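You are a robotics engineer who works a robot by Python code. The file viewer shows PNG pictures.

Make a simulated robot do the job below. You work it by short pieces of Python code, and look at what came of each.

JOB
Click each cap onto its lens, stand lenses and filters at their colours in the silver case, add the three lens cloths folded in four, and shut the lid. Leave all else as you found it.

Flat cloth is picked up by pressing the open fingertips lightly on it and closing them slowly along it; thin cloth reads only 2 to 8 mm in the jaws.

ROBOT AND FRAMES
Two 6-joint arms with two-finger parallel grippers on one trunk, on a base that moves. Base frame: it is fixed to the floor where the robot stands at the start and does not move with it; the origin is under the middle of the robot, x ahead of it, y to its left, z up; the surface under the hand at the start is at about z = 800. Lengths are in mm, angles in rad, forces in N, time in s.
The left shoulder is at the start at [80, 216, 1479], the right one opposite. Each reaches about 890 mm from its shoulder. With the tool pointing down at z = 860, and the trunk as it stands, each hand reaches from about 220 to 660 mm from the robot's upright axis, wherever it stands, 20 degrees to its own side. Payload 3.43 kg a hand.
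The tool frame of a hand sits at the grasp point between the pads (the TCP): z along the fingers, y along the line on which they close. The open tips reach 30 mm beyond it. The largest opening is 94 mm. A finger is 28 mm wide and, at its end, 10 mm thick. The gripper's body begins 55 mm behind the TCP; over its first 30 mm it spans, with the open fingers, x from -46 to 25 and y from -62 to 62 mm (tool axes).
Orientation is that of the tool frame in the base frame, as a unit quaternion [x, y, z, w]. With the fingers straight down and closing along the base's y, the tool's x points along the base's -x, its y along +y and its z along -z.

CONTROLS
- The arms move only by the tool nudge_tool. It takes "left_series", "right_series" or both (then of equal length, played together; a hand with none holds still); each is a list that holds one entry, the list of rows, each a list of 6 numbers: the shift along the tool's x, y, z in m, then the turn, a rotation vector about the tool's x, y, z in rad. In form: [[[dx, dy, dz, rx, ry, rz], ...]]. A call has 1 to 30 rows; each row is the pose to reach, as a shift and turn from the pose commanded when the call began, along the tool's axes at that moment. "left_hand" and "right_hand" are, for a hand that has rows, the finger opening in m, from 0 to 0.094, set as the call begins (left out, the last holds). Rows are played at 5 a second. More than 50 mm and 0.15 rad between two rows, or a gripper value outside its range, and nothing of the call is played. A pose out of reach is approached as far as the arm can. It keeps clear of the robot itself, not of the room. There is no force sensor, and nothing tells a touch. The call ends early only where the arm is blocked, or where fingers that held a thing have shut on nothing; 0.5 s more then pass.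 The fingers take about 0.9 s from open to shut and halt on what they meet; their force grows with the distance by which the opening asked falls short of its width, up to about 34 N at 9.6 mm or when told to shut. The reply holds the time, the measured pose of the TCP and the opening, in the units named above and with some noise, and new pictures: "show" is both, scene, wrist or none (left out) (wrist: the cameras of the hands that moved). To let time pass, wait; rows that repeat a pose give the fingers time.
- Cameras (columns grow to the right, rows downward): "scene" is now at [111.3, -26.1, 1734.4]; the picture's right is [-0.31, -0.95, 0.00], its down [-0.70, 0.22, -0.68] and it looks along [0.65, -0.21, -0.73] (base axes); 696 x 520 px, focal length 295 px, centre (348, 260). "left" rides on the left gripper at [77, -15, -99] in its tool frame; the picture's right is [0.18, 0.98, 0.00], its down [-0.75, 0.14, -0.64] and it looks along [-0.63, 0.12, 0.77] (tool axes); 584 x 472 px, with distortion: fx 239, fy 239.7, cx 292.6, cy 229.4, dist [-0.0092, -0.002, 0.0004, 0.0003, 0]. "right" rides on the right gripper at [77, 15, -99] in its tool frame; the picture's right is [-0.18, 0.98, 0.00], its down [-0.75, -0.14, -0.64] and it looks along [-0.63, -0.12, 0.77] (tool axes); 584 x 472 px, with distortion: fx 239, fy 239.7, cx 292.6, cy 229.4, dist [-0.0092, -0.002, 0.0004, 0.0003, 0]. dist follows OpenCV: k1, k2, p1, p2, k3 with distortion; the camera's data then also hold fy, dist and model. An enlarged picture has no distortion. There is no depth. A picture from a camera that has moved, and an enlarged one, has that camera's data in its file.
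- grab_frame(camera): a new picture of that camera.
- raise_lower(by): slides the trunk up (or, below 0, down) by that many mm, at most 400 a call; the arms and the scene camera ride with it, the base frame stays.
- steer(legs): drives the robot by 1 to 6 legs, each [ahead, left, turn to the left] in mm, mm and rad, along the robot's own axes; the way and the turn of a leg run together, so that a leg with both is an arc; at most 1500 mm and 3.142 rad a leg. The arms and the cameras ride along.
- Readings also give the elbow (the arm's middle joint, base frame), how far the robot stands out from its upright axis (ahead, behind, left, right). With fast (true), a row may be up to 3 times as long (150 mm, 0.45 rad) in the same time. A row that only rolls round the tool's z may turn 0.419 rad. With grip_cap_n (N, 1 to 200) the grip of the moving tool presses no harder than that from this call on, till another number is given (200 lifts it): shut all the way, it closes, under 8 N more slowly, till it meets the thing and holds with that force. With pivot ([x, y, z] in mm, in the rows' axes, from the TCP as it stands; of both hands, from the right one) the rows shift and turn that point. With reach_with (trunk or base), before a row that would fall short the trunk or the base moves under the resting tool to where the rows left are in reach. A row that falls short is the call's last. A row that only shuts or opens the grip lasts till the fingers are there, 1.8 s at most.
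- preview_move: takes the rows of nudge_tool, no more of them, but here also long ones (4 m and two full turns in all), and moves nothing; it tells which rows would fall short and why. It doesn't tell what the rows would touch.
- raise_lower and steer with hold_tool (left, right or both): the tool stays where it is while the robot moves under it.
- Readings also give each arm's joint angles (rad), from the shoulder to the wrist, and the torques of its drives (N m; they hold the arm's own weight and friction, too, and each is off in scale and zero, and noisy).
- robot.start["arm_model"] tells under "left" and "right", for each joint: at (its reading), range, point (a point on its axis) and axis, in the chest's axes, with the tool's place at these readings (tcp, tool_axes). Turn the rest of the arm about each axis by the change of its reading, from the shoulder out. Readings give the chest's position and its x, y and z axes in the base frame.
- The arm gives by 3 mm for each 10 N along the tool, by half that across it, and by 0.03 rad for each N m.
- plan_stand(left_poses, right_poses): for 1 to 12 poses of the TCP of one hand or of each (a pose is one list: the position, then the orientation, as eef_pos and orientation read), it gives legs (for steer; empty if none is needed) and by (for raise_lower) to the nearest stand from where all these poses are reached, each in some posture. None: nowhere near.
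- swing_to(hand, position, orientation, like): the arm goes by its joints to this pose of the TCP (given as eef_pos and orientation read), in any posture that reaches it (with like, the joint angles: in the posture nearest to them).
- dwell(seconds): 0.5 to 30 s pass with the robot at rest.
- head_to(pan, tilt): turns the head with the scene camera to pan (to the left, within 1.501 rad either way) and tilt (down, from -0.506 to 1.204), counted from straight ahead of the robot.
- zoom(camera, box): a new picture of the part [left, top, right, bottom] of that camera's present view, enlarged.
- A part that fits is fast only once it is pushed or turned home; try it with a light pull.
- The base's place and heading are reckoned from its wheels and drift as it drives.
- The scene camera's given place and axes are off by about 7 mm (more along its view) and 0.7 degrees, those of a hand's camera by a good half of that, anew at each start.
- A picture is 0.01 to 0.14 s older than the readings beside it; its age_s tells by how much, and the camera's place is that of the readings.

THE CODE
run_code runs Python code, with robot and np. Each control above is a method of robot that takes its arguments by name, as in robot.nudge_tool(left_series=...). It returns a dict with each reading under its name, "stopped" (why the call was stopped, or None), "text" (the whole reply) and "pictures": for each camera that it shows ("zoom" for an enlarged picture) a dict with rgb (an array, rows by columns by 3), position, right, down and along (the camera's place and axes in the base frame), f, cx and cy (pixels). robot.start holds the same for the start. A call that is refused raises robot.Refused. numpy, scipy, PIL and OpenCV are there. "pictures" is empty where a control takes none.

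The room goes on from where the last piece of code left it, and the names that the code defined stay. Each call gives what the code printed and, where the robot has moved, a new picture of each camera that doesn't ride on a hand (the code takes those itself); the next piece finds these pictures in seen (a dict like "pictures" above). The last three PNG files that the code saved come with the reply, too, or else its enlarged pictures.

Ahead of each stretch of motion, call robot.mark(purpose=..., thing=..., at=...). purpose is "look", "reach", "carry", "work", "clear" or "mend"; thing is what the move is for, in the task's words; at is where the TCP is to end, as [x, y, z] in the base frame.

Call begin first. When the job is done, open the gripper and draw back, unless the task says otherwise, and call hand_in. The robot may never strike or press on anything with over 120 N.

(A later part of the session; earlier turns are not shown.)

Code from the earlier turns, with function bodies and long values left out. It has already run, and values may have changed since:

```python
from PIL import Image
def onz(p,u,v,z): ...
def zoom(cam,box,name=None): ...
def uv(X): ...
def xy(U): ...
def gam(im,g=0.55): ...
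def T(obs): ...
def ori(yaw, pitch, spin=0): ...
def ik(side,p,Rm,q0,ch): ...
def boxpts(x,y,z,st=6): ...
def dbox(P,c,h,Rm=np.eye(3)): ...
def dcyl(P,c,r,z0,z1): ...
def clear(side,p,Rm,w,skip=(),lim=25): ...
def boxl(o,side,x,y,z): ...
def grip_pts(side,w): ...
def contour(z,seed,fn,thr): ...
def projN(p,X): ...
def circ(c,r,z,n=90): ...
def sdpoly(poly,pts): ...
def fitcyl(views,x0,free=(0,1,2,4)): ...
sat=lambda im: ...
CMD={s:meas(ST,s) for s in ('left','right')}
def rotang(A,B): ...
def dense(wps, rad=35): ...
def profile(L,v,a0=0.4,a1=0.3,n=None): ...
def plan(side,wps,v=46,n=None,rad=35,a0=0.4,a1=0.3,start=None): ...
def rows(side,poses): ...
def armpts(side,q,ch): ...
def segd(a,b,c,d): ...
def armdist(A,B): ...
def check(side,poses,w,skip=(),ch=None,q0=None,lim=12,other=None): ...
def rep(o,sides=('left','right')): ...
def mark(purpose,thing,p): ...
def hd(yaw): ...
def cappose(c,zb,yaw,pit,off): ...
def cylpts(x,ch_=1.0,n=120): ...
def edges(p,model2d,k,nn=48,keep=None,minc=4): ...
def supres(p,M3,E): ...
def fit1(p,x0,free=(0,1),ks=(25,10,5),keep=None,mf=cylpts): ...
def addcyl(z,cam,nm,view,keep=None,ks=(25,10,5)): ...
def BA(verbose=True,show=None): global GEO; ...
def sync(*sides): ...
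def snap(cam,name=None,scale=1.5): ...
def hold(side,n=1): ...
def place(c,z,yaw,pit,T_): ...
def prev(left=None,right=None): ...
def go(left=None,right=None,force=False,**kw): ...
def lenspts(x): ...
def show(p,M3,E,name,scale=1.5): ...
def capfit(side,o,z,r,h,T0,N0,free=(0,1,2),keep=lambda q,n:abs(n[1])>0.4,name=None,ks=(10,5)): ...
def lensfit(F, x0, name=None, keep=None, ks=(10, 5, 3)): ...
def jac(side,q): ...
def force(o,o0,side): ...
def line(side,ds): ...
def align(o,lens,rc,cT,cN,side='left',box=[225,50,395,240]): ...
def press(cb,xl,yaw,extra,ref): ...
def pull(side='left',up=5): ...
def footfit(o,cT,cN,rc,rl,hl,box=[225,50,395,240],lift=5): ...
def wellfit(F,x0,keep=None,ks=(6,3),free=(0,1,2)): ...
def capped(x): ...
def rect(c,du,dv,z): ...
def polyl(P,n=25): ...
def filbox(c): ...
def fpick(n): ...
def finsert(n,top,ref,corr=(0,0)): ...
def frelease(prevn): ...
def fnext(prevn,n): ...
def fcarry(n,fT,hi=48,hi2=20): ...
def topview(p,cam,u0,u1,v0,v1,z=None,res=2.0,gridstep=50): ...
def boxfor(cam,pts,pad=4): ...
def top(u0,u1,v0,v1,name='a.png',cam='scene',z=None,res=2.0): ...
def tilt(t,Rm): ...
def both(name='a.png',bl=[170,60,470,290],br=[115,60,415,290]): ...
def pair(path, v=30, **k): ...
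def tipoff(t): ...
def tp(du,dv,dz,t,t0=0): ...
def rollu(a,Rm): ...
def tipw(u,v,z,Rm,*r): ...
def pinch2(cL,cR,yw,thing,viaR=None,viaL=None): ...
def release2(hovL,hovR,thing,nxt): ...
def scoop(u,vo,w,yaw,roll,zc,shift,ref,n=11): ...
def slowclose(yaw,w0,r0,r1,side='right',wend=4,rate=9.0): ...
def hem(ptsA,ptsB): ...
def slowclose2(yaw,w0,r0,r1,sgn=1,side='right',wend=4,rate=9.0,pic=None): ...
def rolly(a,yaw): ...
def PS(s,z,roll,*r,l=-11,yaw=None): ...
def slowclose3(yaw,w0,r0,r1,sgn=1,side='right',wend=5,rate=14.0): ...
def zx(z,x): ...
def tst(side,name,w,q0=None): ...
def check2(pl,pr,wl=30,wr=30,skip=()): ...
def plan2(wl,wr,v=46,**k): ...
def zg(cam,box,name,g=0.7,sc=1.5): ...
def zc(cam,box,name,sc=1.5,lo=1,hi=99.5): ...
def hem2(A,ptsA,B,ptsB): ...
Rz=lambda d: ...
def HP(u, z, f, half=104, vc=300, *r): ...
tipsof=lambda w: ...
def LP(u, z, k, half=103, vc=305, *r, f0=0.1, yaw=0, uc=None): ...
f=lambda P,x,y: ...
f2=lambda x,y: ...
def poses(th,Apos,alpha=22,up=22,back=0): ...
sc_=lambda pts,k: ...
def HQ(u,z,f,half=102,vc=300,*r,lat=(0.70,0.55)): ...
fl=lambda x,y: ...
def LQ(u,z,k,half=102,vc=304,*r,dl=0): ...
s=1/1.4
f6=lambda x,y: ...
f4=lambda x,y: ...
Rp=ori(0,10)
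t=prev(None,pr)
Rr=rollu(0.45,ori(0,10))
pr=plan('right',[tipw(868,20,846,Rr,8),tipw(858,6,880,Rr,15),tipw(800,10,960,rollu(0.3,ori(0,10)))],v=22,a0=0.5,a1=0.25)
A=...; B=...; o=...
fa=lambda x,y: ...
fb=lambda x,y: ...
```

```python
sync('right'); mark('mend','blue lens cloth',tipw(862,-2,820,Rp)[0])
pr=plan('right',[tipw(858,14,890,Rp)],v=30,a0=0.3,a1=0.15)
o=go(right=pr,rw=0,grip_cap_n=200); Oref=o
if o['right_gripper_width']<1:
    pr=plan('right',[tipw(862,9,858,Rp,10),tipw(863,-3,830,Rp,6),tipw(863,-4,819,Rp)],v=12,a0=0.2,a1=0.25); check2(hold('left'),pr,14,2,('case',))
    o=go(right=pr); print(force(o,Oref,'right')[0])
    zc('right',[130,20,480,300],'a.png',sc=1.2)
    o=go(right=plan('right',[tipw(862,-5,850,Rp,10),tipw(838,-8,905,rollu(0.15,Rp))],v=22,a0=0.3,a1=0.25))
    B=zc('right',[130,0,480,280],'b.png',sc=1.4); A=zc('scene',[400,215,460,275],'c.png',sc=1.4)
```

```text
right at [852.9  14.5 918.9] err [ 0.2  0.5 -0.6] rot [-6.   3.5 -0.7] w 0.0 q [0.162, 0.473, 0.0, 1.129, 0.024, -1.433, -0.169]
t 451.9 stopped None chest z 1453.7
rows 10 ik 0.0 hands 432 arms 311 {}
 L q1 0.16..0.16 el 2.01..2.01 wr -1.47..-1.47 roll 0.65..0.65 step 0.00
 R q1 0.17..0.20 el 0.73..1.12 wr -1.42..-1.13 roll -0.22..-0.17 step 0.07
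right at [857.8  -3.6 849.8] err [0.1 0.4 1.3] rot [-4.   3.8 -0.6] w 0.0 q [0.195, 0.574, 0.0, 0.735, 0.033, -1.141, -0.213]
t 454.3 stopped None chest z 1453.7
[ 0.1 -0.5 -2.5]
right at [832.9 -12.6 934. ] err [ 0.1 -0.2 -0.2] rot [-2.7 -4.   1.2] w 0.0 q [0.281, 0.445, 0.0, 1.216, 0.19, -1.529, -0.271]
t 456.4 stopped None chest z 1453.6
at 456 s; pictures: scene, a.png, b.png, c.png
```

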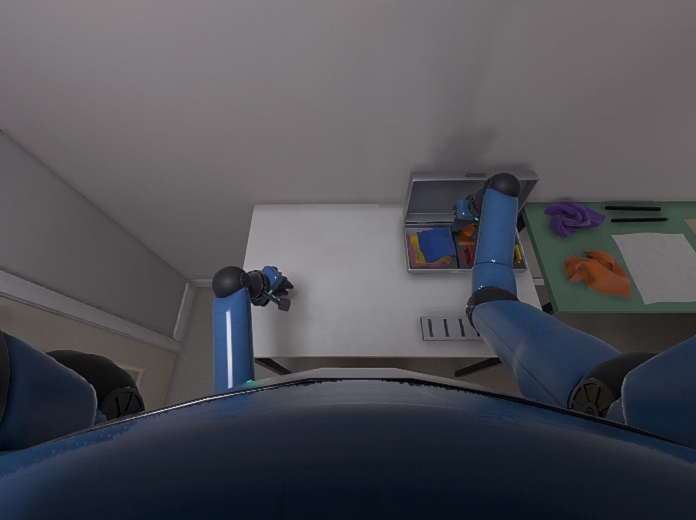

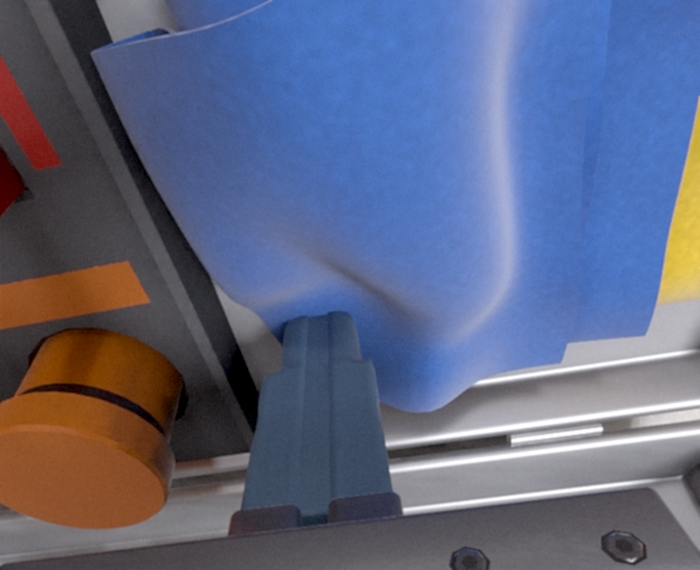

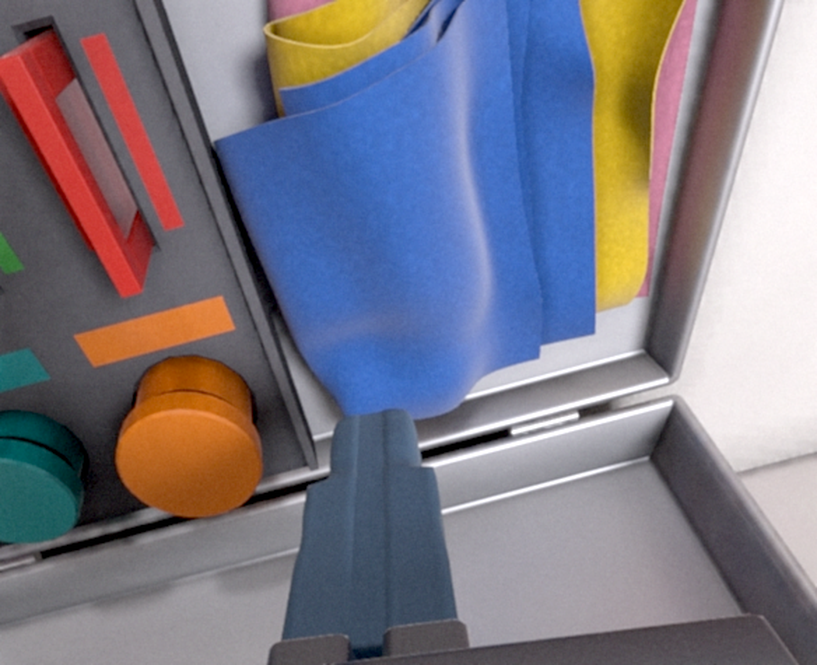

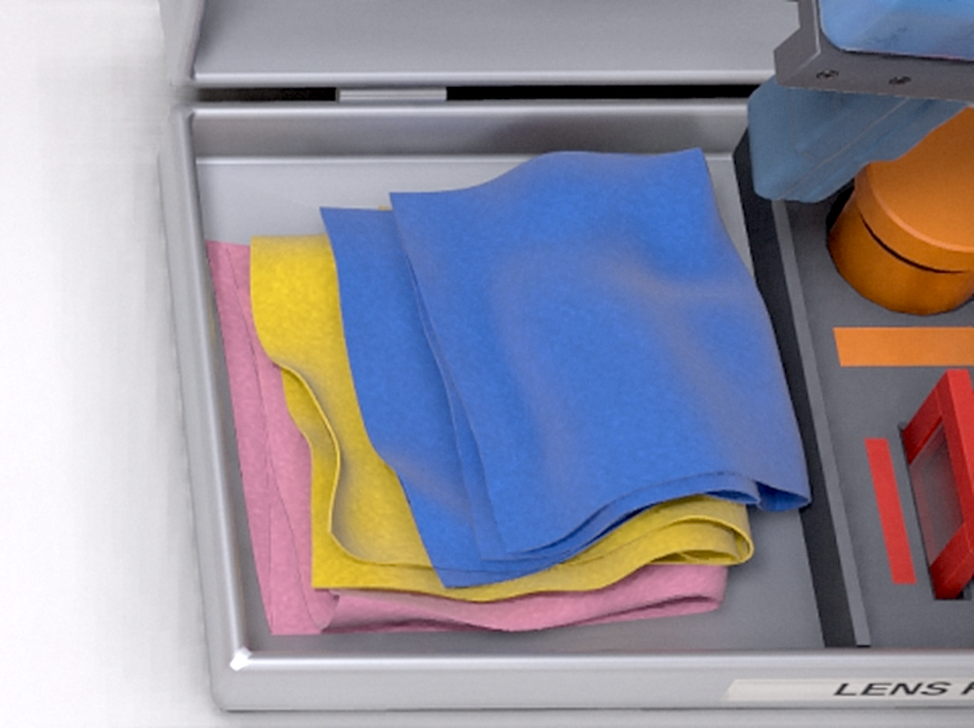

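```python
fb=lambda x,y:(B,x*s,y*s)
for n,a,b in [('flap far',(389,193),(540,358)),('bottom far',(320,208),(595,333)),('near crease',(810,500),(215,141)),('inner',(760,495),(278,89)),('yellow crease',(752,555),(265,25))]: print(n,T([fa(*a),fb(*b)]))
hem2(A,sc_([(440,191),(490,180),(530,160),(560,152)],1.4),B,sc_([(540,358),(500,368),(478,380),(463,405),(445,414),(415,418)],1.4)); print()
hem2(A,sc_([(780,487),(720,472),(660,480),(610,503)],1.4),B,sc_([(215,141),(260,125),(310,110),(360,90),(410,60),(440,35),(465,0)],1.4)); print()
hem2(A,sc_([(797,420),(770,320),(735,240),(715,190)],1.4),B,sc_([(215,141),(245,230),(275,300),(305,365),(345,412)],1.4)); print()
top(700,930,-80,170,'a.png',z=830,res=3.5)
```

```text
flap far (array([880. ,  70.3, 819.2]), [0.5, 0.5])
bottom far (array([872.4,  91.6, 823.2]), [0.4, 0.4])
near crease (array([778.4, -30.9, 822. ]), [0.4, 0.4])
inner (array([768.1,  -9.5, 844. ]), [0.3, 0.3])
yellow crease (array([757.3,  -9.1, 831. ]), [0.3, 0.3])
(314.2857142857143, 136.42857142857144) [371. 259.] [874.4  58.5 827.8] [0. 0.]
(350.0, 128.57142857142858) [341. 272.] [881.8  42.  821.8] [0. 0.]
(378.5714285714286, 114.28571428571429) [333. 285.] [880.6  33.7 833.7] [0. 0.]
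(400.0, 108.57142857142858) [324. 293.] [879.9  26.7 838.9] [0. 0.]

(557.1428571428572, 347.8571428571429) [180.  91.] [775.7 -18.8 834.5] [0. 0.]
(514.2857142857143, 337.14285714285717) [239.  72.] [771.6   2.7 851. ] [0.1 0.1]
(471.42857142857144, 342.8571428571429) [289.  45.] [767.9  19.9 853.8] [0. 0.]
(435.7142857142857, 359.28571428571433) [310.  29.] [767.2  30.  842.2] [0. 0.]

(569.2857142857143, 300.0) [174. 163.] [801.  -30.5 825.5] [0.1 0.1]
(550.0, 228.57142857142858) [203. 228.] [831.6 -27.6 827.2] [0.1 0.1]
(525.0, 171.42857142857144) [227. 271.] [858.9 -22.8 825.5] [0.1 0.1]
(510.7142857142857, 135.71428571428572) [245. 293.] [869.1 -15.9 835.4] [0. 0.]
at 456 s; pictures: a.png
```

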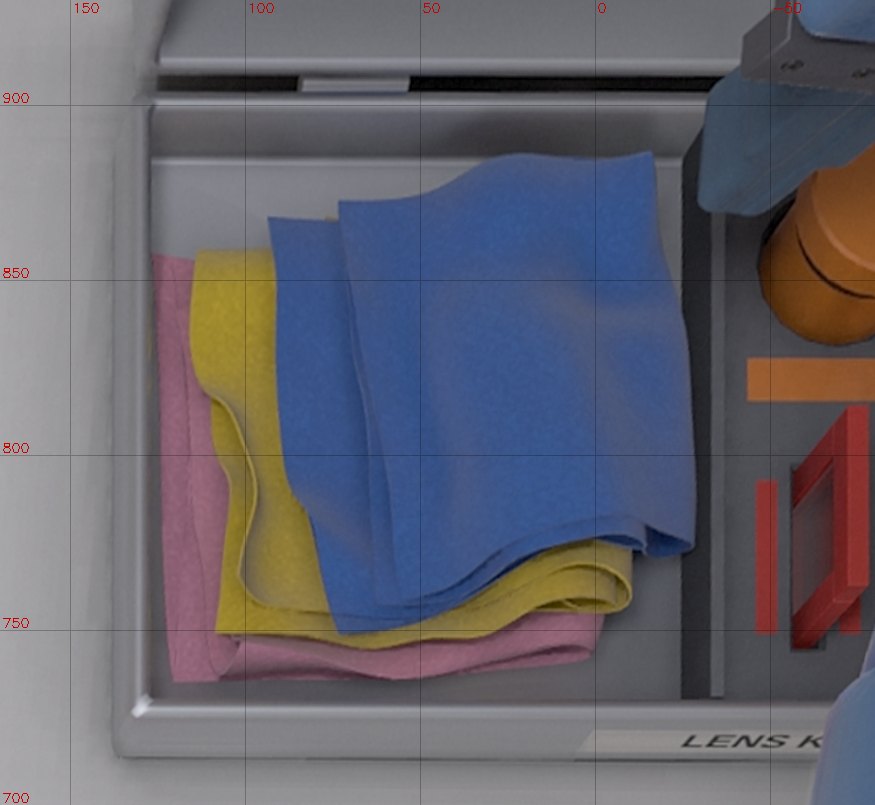

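```python
mark('work','lens cloths',tipw(785,14,822,Rp)[0])
wp=[tipw(790,2,872,Rp,14),tipw(785,6,846,Rp,6),tipw(785,15,821,Rp)]
pr=plan('right',wp,v=15,a0=0.2,a1=0.3); check2(hold('left'),pr,14,2,('case',))
o=go(right=pr); print(force(o,Oref,'right')[0])
o=go(right=plan('right',[tipw(785,15,860,Rp,14),tipw(812,-12,950,rollu(0.2,ori(0,12)))],v=26,a0=0.4,a1=0.25))
B=zc('right',[130,0,480,280],'b.png',sc=1.4); A=zc('scene',[400,215,460,275],'c.png',sc=1.4); top(700,930,-80,170,'a.png',z=830,res=3.5)
```

```text
rows 11 ik 0.0 hands 412 arms 311 {}
 L q1 0.16..0.16 el 2.01..2.01 wr -1.47..-1.47 roll 0.65..0.65 step 0.00
 R q1 0.19..0.28 el 1.22..1.37 wr -1.53..-1.32 roll -0.27..-0.20 step 0.04
right at [779.9  15.3 850.2] err [ 0.1  0.3 -0.3] rot [-1.7  2.1 -0.4] w 0.0 q [0.188, 0.265, 0.0, 1.229, 0.033, -1.323, -0.202]
t 459.0 stopped None chest z 1453.7
[-0.7 -0.1 -5.5]
right at [805.7 -17.6 978.7] err [-0.   0.2 -0.1] rot [-4.7 -3.1  3.6] w 0.0 q [0.33, 0.367, 0.0, 1.466, 0.253, -1.689, -0.271]
t 460.9 stopped None chest z 1453.6
at 461 s; pictures: scene, b.png, c.png, a.png
```

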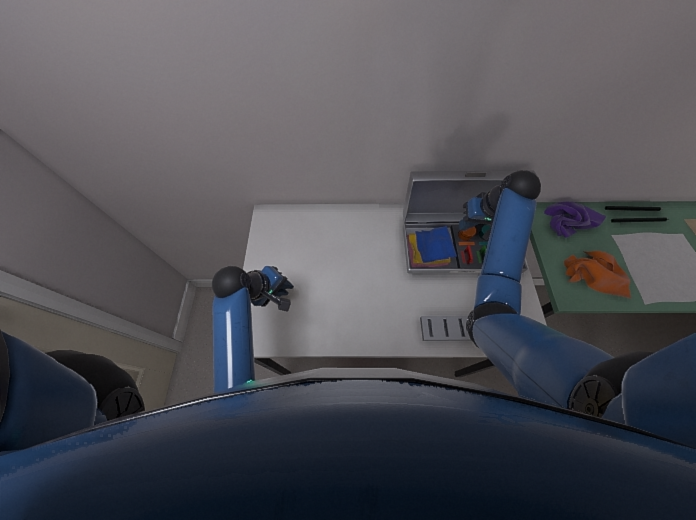

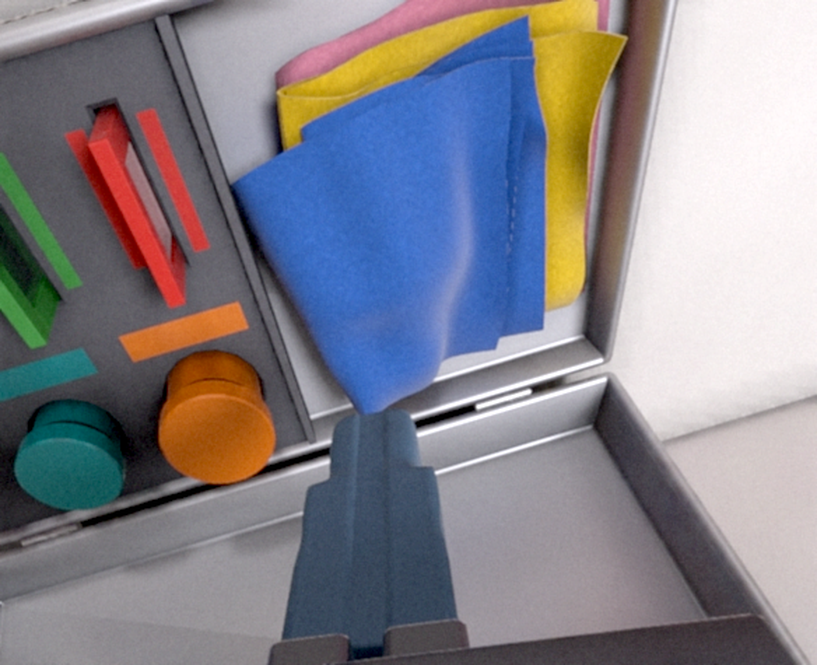

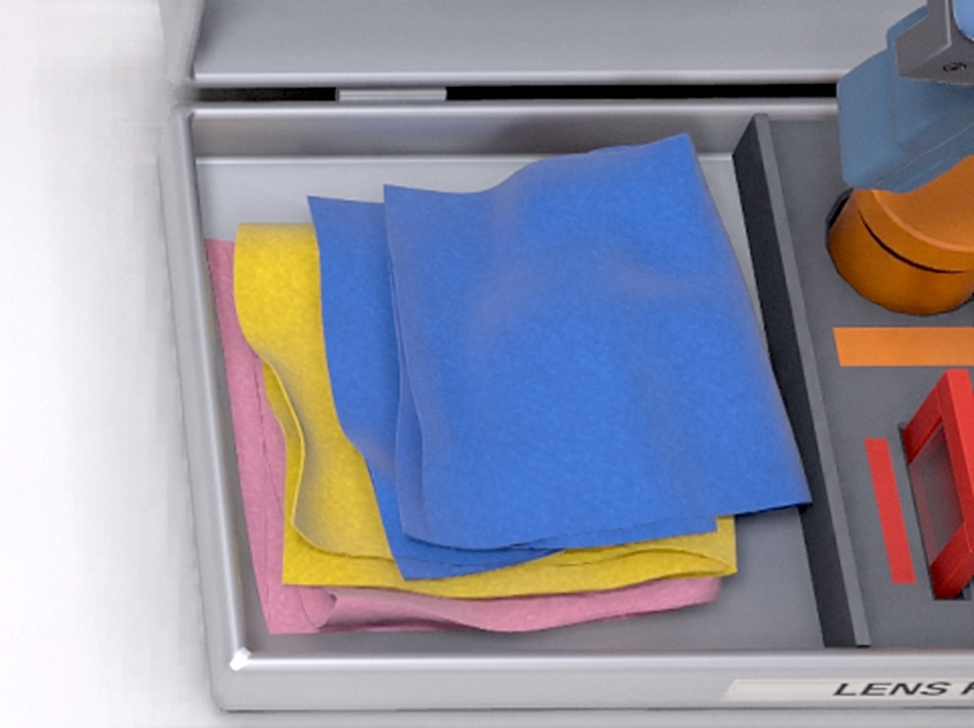

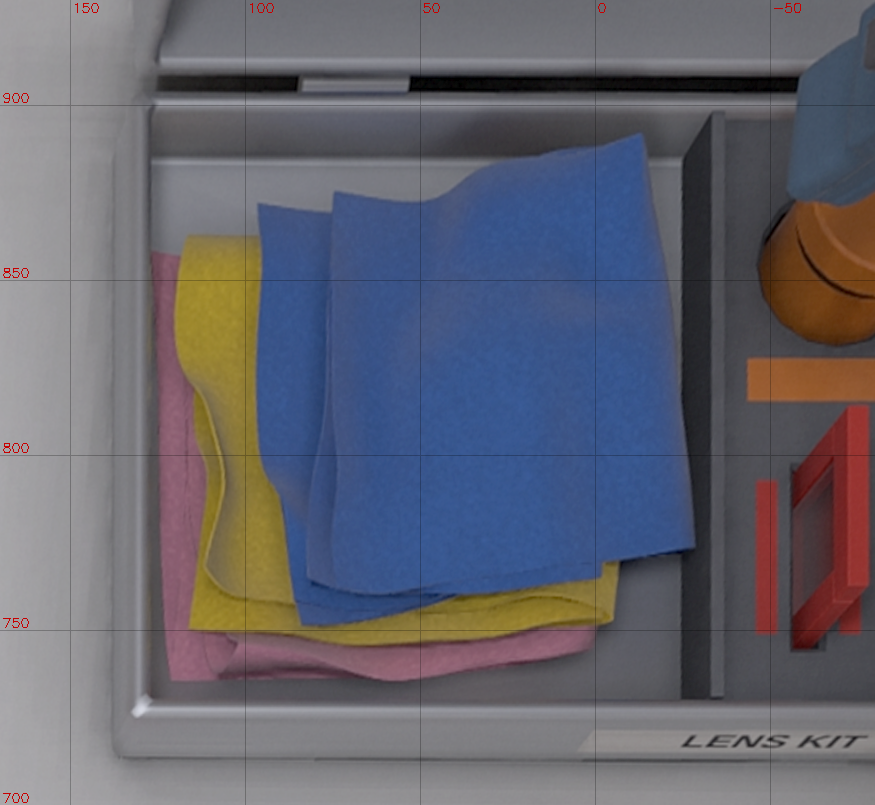

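```python
for n,a,b in [('flap far',(384,185),(496,349)),('near crease',(810,503),(232,185)),('inner',(716,531),(300,128)),('yellow crease',(737,572),(278,90)),('yellow corner',(238,224),(575,303)),('yellow top near',(294,522),(627,37)),('far corner',(687,133),(365,413))]: print(n,T([fa(*a),fb(*b)]))
hem2(A,sc_([(480,192),(530,163),(600,150)],1.4),B,sc_([(496,349),(445,358),(437,378),(415,398),(385,411),(365,413)],1.4))
snap('right','a.png',1.6)
```

```text
flap far (array([884.1,  70.7, 817. ]), [0.5, 0.5])
near crease (array([779.7, -32.4, 818.3]), [0.6, 0.6])
inner (array([767.4,  -3. , 825.5]), [0.3, 0.3])
yellow crease (array([756. ,  -7.1, 823.8]), [0.5, 0.5])
yellow corner (array([872.1, 113.4, 815.7]), [0.4, 0.4])
yellow top near (array([767. , 112. , 833.5]), [0.2, 0.2])
far corner (array([879.5,  -6.4, 845.7]), [1.6, 1.6])
(342.8571428571429, 137.14285714285714) [345. 251.] [862.1  53.1 846.8] [0.1 0.1]
(378.5714285714286, 116.42857142857143) [311. 271.] [880.7  33.2 832.1] [0. 0.]
(428.5714285714286, 107.14285714285715) [298. 283.] [872.7  19.6 850.6] [0. 0.]
at 461 s; pictures: a.png
```

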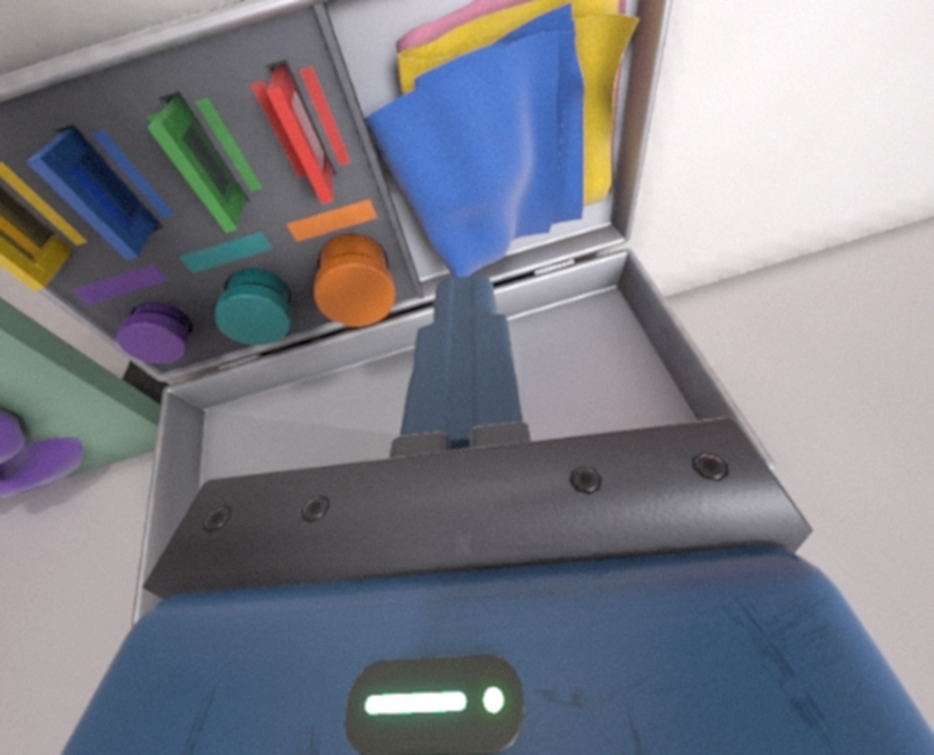

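```python
Hh=np.array([905,-57.4,832.])
def LIDP(phi,p,e=191.0,n=10.0):
    f_=np.radians(phi); C=Hh+e*np.array([-np.cos(f_),0,np.sin(f_)])+n*np.array([np.sin(f_),0,np.cos(f_)])
    Rm=ori(0,p); return (C-Rm@np.array([-6,0,25.]),Rm)
pit=lambda phi:np.interp(phi,[0,101.4],[45,10])
sync('right'); g=LIDP(101.4,10); print(np.round(tipsof(g),1))
wp=[tipw(862,-45,1035,ori(0,16),40),(g[0]+[-6,0,30],g[1],14),g]
pr=plan('right',wp,v=30,a0=0.3,a1=0.7); check2(hold('left'),pr,14,76); t=prev(None,pr); print(t[:300])
q=None
for phi in (101.4,80,60,40,20,0):
    w=LIDP(phi,pit(phi)); q=tst('right',phi,w,q); print(np.round(tipsof(w)),clear('right',w[0],w[1],58,('lid','tab','case','olens','tlens','plens','fil'),30))
```

```text
[ 947.5  -57.4 1011.3]
rows 9 ik 0.0 hands 462 arms 311 {'rfinger-tab': (7.6, 8), 'rfinger-lid': (9.8, 8)}
 L q1 0.16..0.16 el 2.01..2.01 wr -1.47..-1.47 roll 0.65..0.65 step 0.00
 R q1 0.25..0.33 el 0.81..1.51 wr -1.74..-1.51 roll -0.27..-0.26 step 0.20
every row is in reach
right 101.4 err 0.0 [0.25, 0.86, 0.0, 0.81, 0.04, -1.51, -0.26] elbow [598.0, 25.0, 1246.0]
[ 948.  -57. 1011.] {}
right 80 err 0.0 [0.3, 0.53, 0.0, 1.41, 0.09, -1.65, -0.29] elbow [513.0, 37.0, 1159.0]
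[ 877.  -57. 1015.] {}
right 60 err 0.0 [0.36, 0.28, 0.0, 1.71, 0.15, -1.59, -0.34] elbow [433.0, 53.0, 1115.0]
[815. -57. 995.] {}
right 40 err 0.0 [0.44, 0.05, 0.0, 1.83, 0.23, -1.39, -0.43] elbow [358.0, 78.0, 1094.0]
[763. -57. 955.] {}
right 20 err 0.0 [0.52, -0.11, 0.0, 1.78, 0.36, -1.1, -0.6] elbow [306.0, 104.0, 1090.0]
[727. -57. 899.] {}
right 0 err 0.0 [0.58, -0.16, 0.0, 1.56, 0.58, -0.8, -0.87] elbow [292.0, 113.0, 1090.0]
[713. -57. 834.] {'finger-table': 25.3, 'cam-rack': 20.5}
at 461 s; pictures: scene
```

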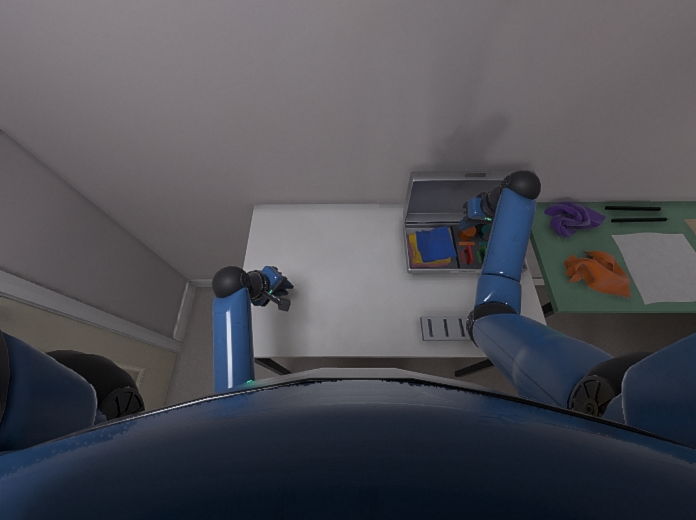

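```python
mark('reach','lid of the silver case',g[0])
at_,L_=dense([CMD['right']]+wp); st=np.array([8,18,28,32,32,32,28,22,15,10,6,3.]); ss=np.cumsum(st)/st.sum()*L_; pr=[at_(x) for x in ss]
check2(hold('left'),pr,14,76); print([np.round(tipsof(w)).tolist() for w in pr])
o=go(right=pr,rw=76,grip_cap_n=200); Oref=o
B=zc('right',[170,90,440,290],'a.png',sc=1.5)
```

```text
rows 12 ik 0.0 hands 462 arms 311 {'rfinger-tab': (7.6, 9), 'rfinger-lid': (9.8, 11)}
 L q1 0.16..0.16 el 2.01..2.01 wr -1.47..-1.47 roll 0.65..0.65 step 0.00
 R q1 0.25..0.33 el 0.81..1.51 wr -1.74..-1.51 roll -0.27..-0.26 step 0.18
[[816.0, -14.0, 956.0], [824.0, -20.0, 970.0], [837.0, -28.0, 992.0], [852.0, -38.0, 1015.0], [872.0, -45.0, 1031.0], [897.0, -50.0, 1038.0], [922.0, -54.0, 1040.0], [938.0, -57.0, 1038.0], [944.0, -57.0, 1028.0], [946.0, -57.0, 1019.0], [947.0, -57.0, 1014.0], [948.0, -57.0, 1011.0]]
right at [ 943.6  -57.8 1040.1] err [ 1.3 -0.4 -0.7] rot [ 4.7  2.9 -6.1] w 76.4 q [0.255, 0.873, 0.0, 0.794, 0.047, -1.501, -0.255]
t 463.6 stopped None chest z 1453.7
at 464 s; pictures: scene, a.png
```

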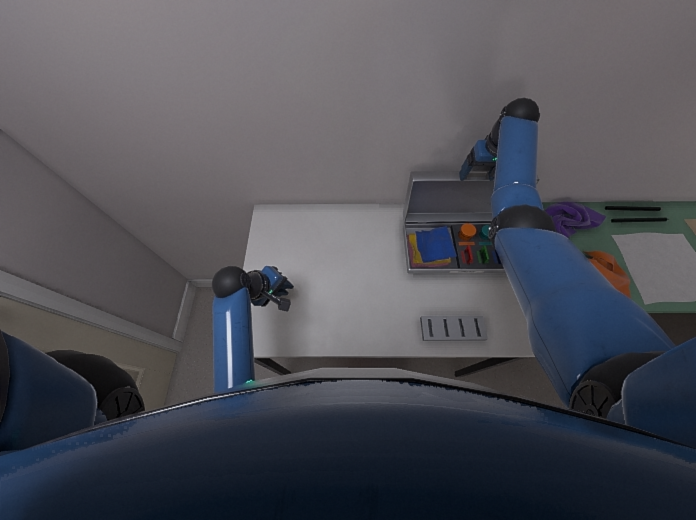

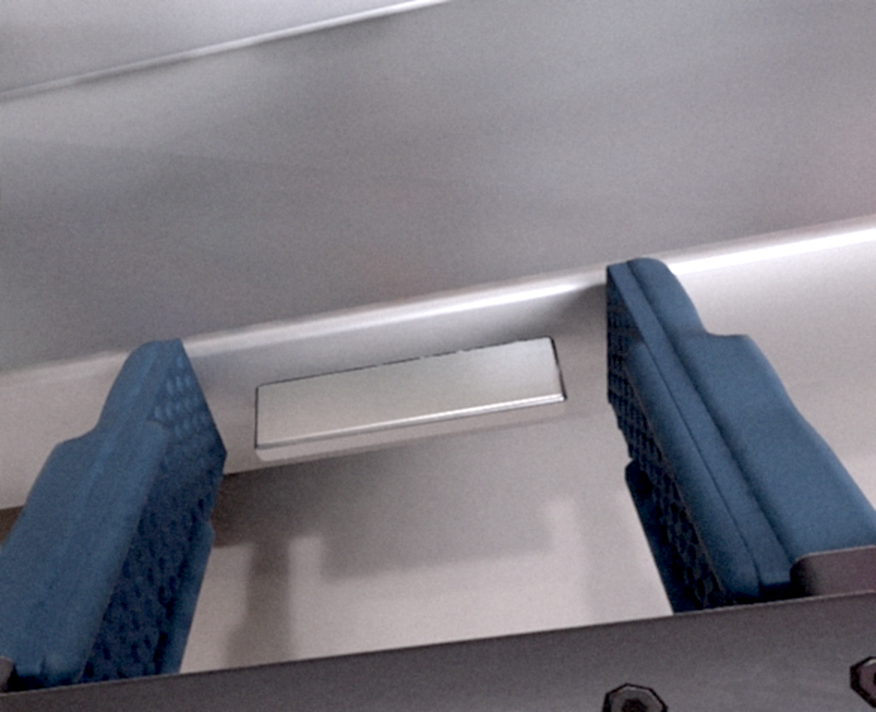

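```python
top(700,760,-280,170,None,z=830)
def casepos():
    z=zoom('scene',[398,255,428,280]); return z
c0=casepos()
o=go(right=hold('right'),rw=0,grip_cap_n=18,quiet=True); print(o['right_gripper_width'])
if 50<o['right_gripper_width']<62:
    sync('right'); dfix=CMD['right'][0]-g[0]; print(dfix)
    mark('work','lid of the silver case',LIDP(0,45)[0])
    phis=101.4-np.cumsum([1,2,3,4,4,4,3,1.4])
    pr=[(LIDP(f_,pit(f_))[0]+dfix,LIDP(f_,pit(f_))[1]) for f_ in phis]
    o=go(right=pr); print(force(o,Oref,'right')[0],o['right_gripper_width'])
    zc('right',[170,90,440,290],'a.png',sc=1.2); c1=casepos(); Image.fromarray(gam(np.hstack([c0['rgb'],c1['rgb']]),0.7)).save('b.png')
```

```text
59.6
[ 0.7 -0.4 -0.9]
right at [ 866.   -57.5 1042.7] err [0.3 0.3 0.2] rot [-2.  -3.8 -3.3] w 60.0 q [0.305, 0.513, 0.0, 1.433, 0.091, -1.646, -0.288]
t 466.9 stopped None chest z 1453.7
[-0.7 -0.5 -6.3] 60.0
at 467 s; pictures: scene, a.png, b.png
```

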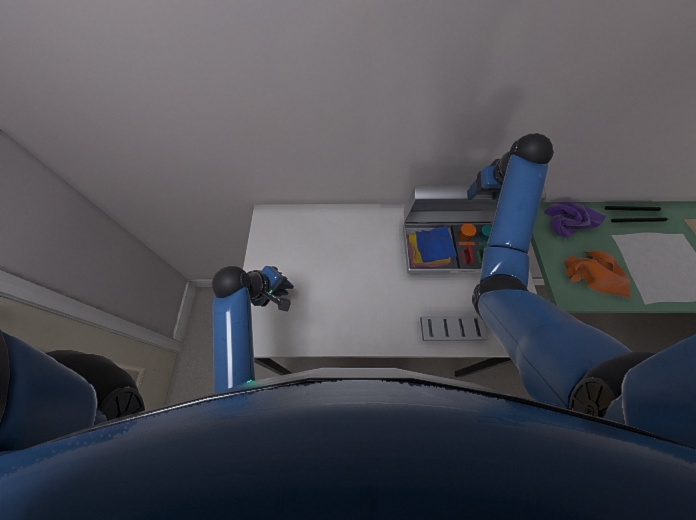

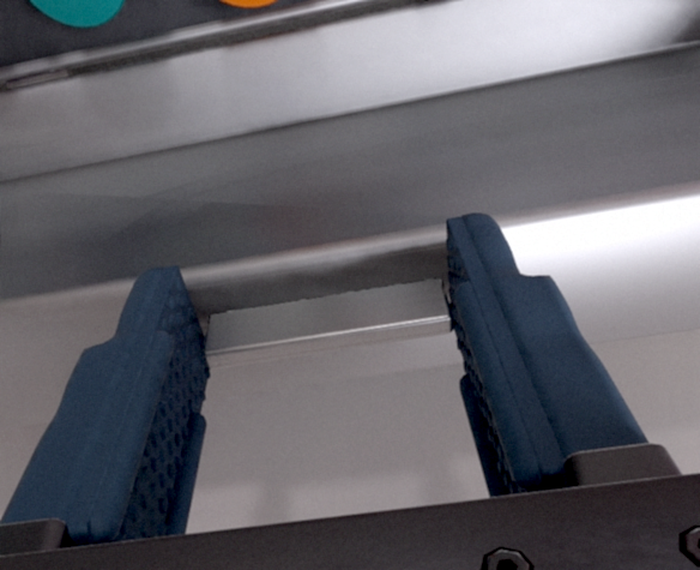

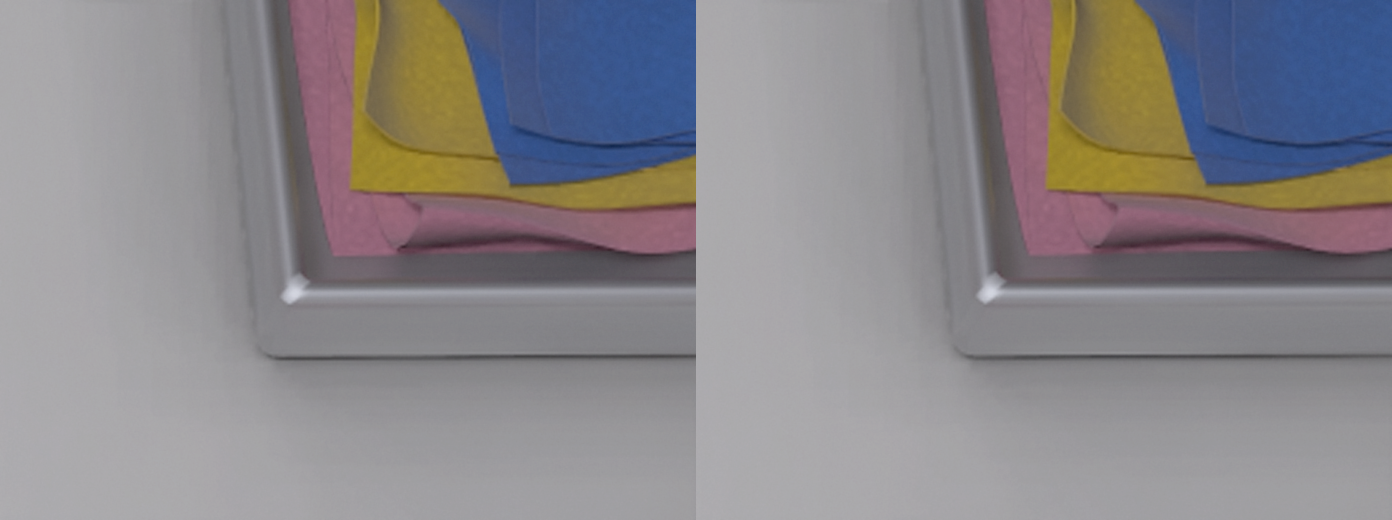

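```python
st=np.array([1.5,3.5,5.5,6.5,6.5,6.5,6.5,6.5,6.5,6,5.5,4.5,3.5,2.8,2,1.4,0.9]); phis=79-np.cumsum(st)*(79-2.5)/st.sum()
pr=[(LIDP(f_,pit(f_))[0]+dfix*[1,1,0.5],LIDP(f_,pit(f_))[1]) for f_ in phis]
o=go(right=pr); Oc=o; print(o['right_gripper_width'])
zc('right',[100,60,500,300],'a.png',sc=1.5); zg('scene',[395,205,545,290],'b.png',sc=1.5); c1=casepos(); Image.fromarray(gam(np.hstack([c0['rgb'],c1['rgb']]),0.7)).save('c.png')
```

```text
right at [692.5 -57.  864.5] err [-1.1  0.8  0.9] rot [-3.7  2.  -1. ] w 60.0 q [0.576, -0.159, 0.0, 1.599, 0.536, -0.836, -0.822]
t 470.6 stopped None chest z 1453.6
60.0
at 471 s; pictures: scene, a.png, b.png, c.png
```

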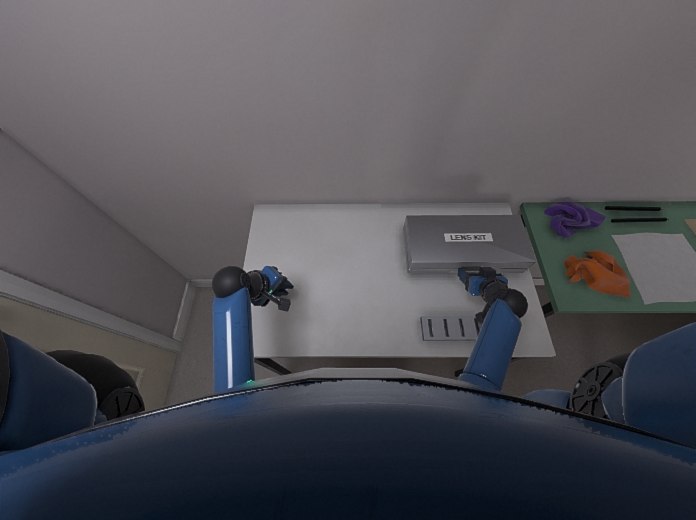

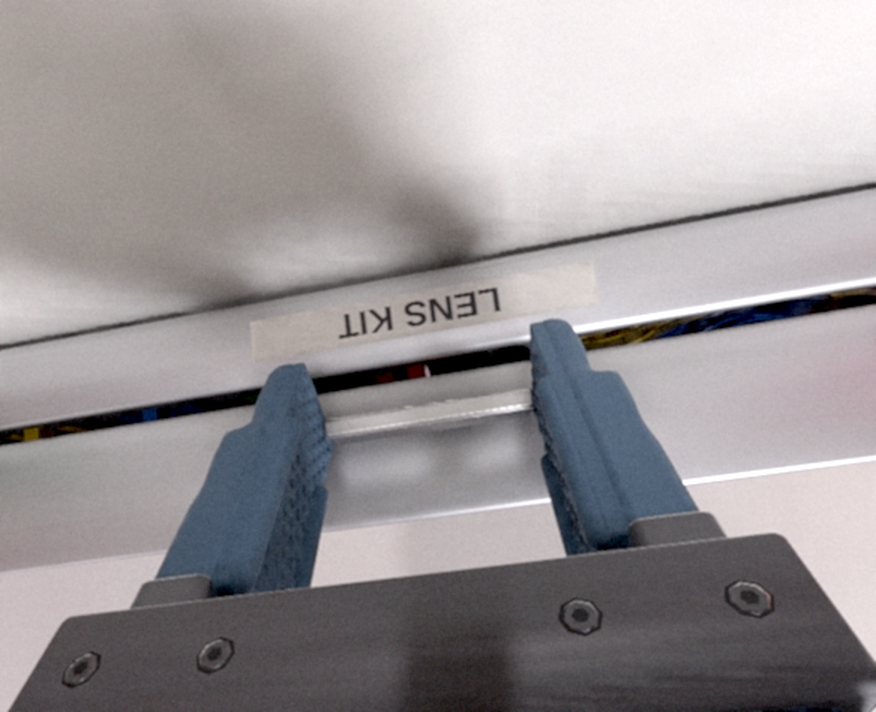

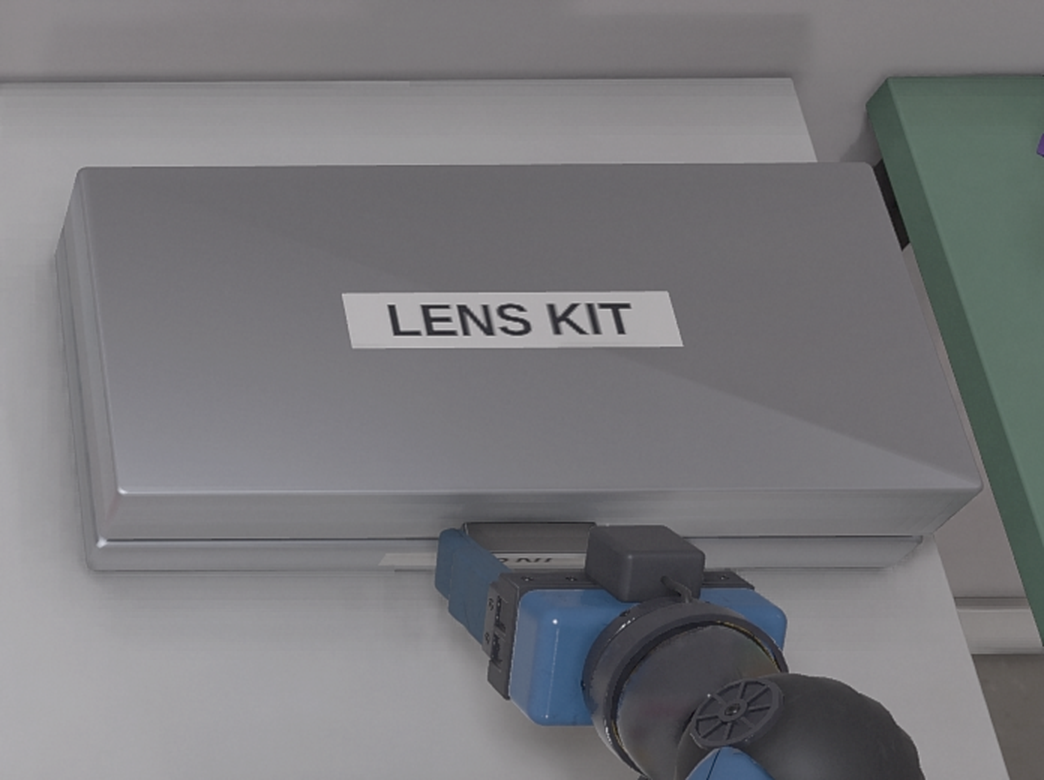

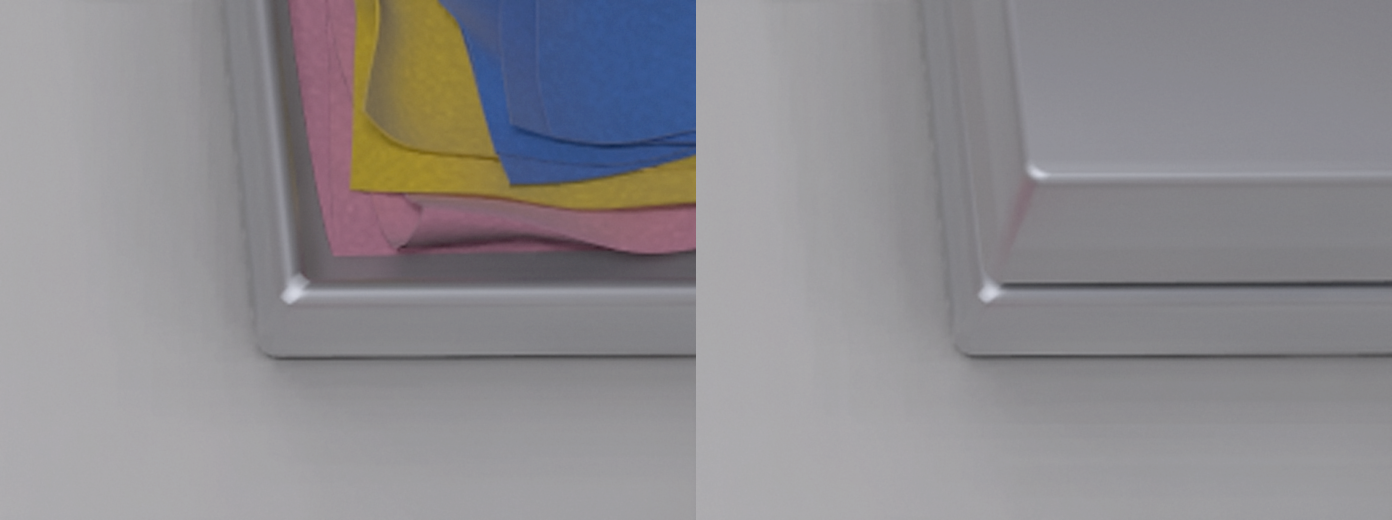

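```python
pr=[(LIDP(f_,pit(max(f_,0)))[0]+dfix*[1,1,0.5],LIDP(f_,pit(max(f_,0)))[1]) for f_ in (1.6,0.7,0.0,-0.5,-0.8)]
o=go(right=pr); print(force(o,Oc,'right')[0],o['right_gripper_width'])
zc('right',[100,60,500,300],'a.png',sc=1.5); zc('right',[380,130,470,200],'b.png',sc=1.2)
```

```text
right at [691.6 -57.1 857.7] err [-1.   0.7  5.4] rot [ -2.1 -10.9   0.2] w 60.0 q [0.586, -0.159, 0.0, 1.562, 0.592, -0.792, -0.881]
t 471.7 stopped None chest z 1453.8
[  3.4   1.2 -14.9] 60.0
at 472 s; pictures: scene, a.png, b.png
```

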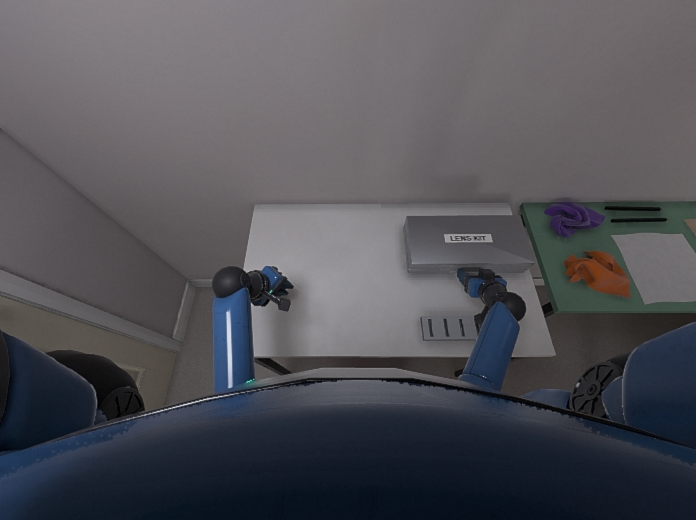

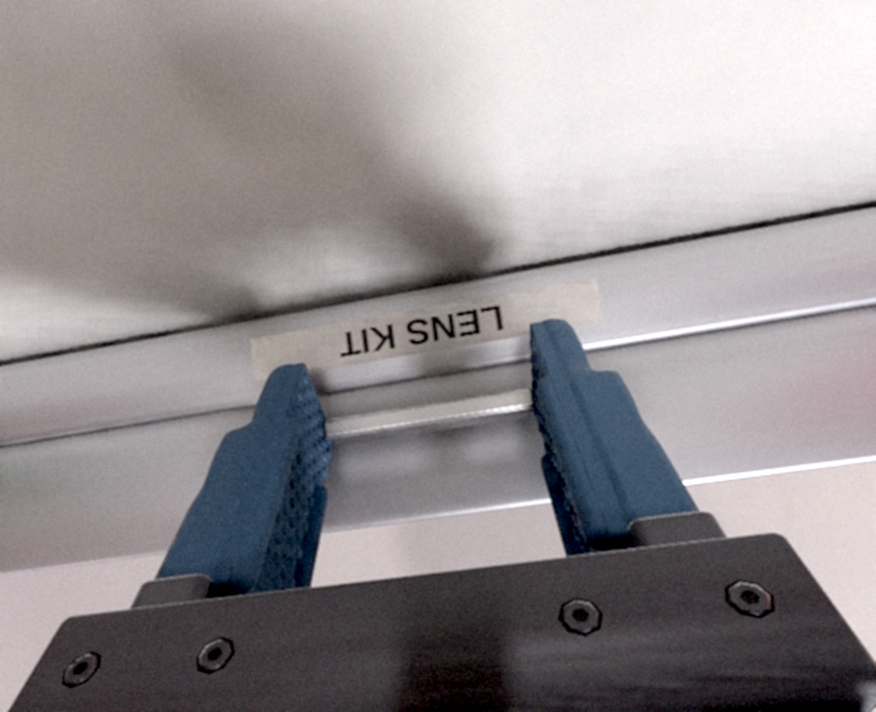

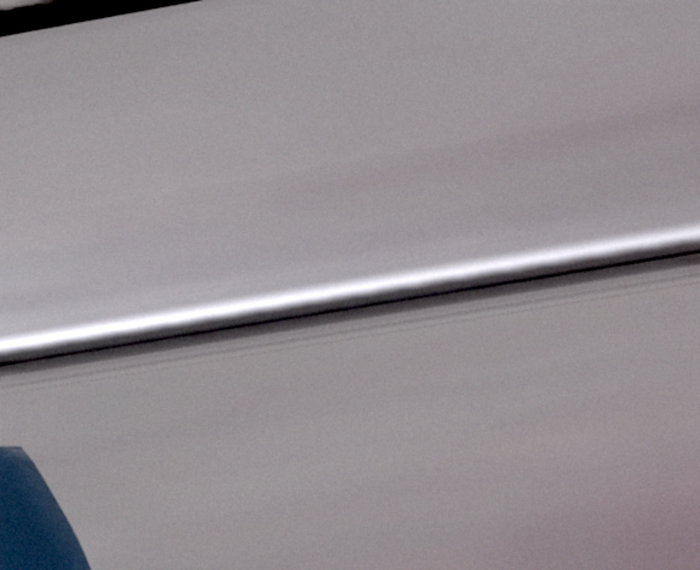

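```python
mark('clear','lid of the silver case',np.array([625,-45,945.]))
p0,R0=CMD['right']
o=go(right=[(p0+[0,0,3.5],R0),(p0+[0,0,4.5],R0)],rw=84,grip_cap_n=200,quiet=True); print(o['right_gripper_width'])
if o['right_gripper_width']>70:
    pr=plan('right',[(p0+[-25,0,28],R0,12),tipw(645,-45,925,ori(0,42))],v=24,a0=0.35,a1=0.3); check2(hold('left'),pr,14,84,('lid','tab'))
    o=go(right=pr)
    zg('right',[0,0,584,260],'a.png',sc=1.7); zg('scene',[385,195,555,350],'b.png',sc=1.5); snap('scene','c.png',1.5)
```

```text
84.0
rows 7 ik 0.0 hands 432 arms 247 {}
 L q1 0.16..0.16 el 2.01..2.01 wr -1.47..-1.47 roll 0.65..0.65 step 0.00
 R q1 0.59..0.68 el 1.60..2.03 wr -1.13..-0.82 roll -0.87..-0.77 step 0.10
Traceback (most recent call last):
  File "code224", line 6, in <module>
    o=go(right=pr)
  File "code29", line 13, in go
    if 'every row is in reach' not in t and not force: raise RuntimeError(t)
                                                       ^^^^^^^^^^^^^^^^^^^^^
RuntimeError: right hand would fall short: row 4, 5, 6, 7 (row 4: the arm would meet the robot's body; short by 12.0 mm and 0.0 rad; the last pose is in reach with the trunk moved by -150.0 mm; with reach_with the robot looks for a place from which the rows are in reach)
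at 473 s; pictures: scene
```

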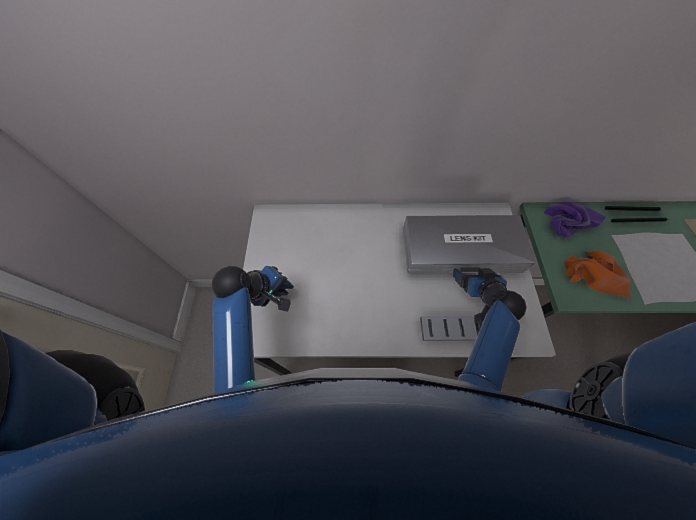

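```python
pr=plan('right',[(p0+[-16,0,26],ori(0,42),12),tipw(655,-45,935,ori(0,22))],v=24,a0=0.35,a1=0.3); check2(hold('left'),pr,14,84,('lid','tab')); t=prev(None,pr); print(t[:250])
print([ (np.round(w[0]+grip_pts('right',84)['finger']@w[1].T)[:,0].max()) for w in pr])
if 'every row' in t:
    mark('clear','lid of the silver case',pr[-1][0])
    o=go(right=pr)
    zg('right',[0,0,584,300],'a.png',sc=1.7); zg('scene',[385,195,555,350],'b.png',sc=1.5); snap('scene','c.png',1.5)
```

```text
rows 9 ik 0.0 hands 433 arms 284 {}
 L q1 0.16..0.16 el 2.01..2.01 wr -1.47..-1.47 roll 0.65..0.65 step 0.00
 R q1 0.51..0.59 el 1.60..2.03 wr -1.55..-0.83 roll -0.84..-0.49 step 0.11
every row is in reach
[np.float64(719.0), np.float64(711.0), np.float64(702.0), np.float64(695.0), np.float64(688.0), np.float64(681.0), np.float64(675.0), np.float64(670.0), np.float64(668.0)]
right at [643.3 -44.8 963.4] err [-0.5  0.2  0.6] rot [-5.7  0.2 -2. ] w 84.0 q [0.508, -0.15, 0.0, 2.037, 0.182, -1.546, -0.487]
t 474.8 stopped None chest z 1453.6
at 475 s; pictures: scene, a.png, b.png, c.png
```

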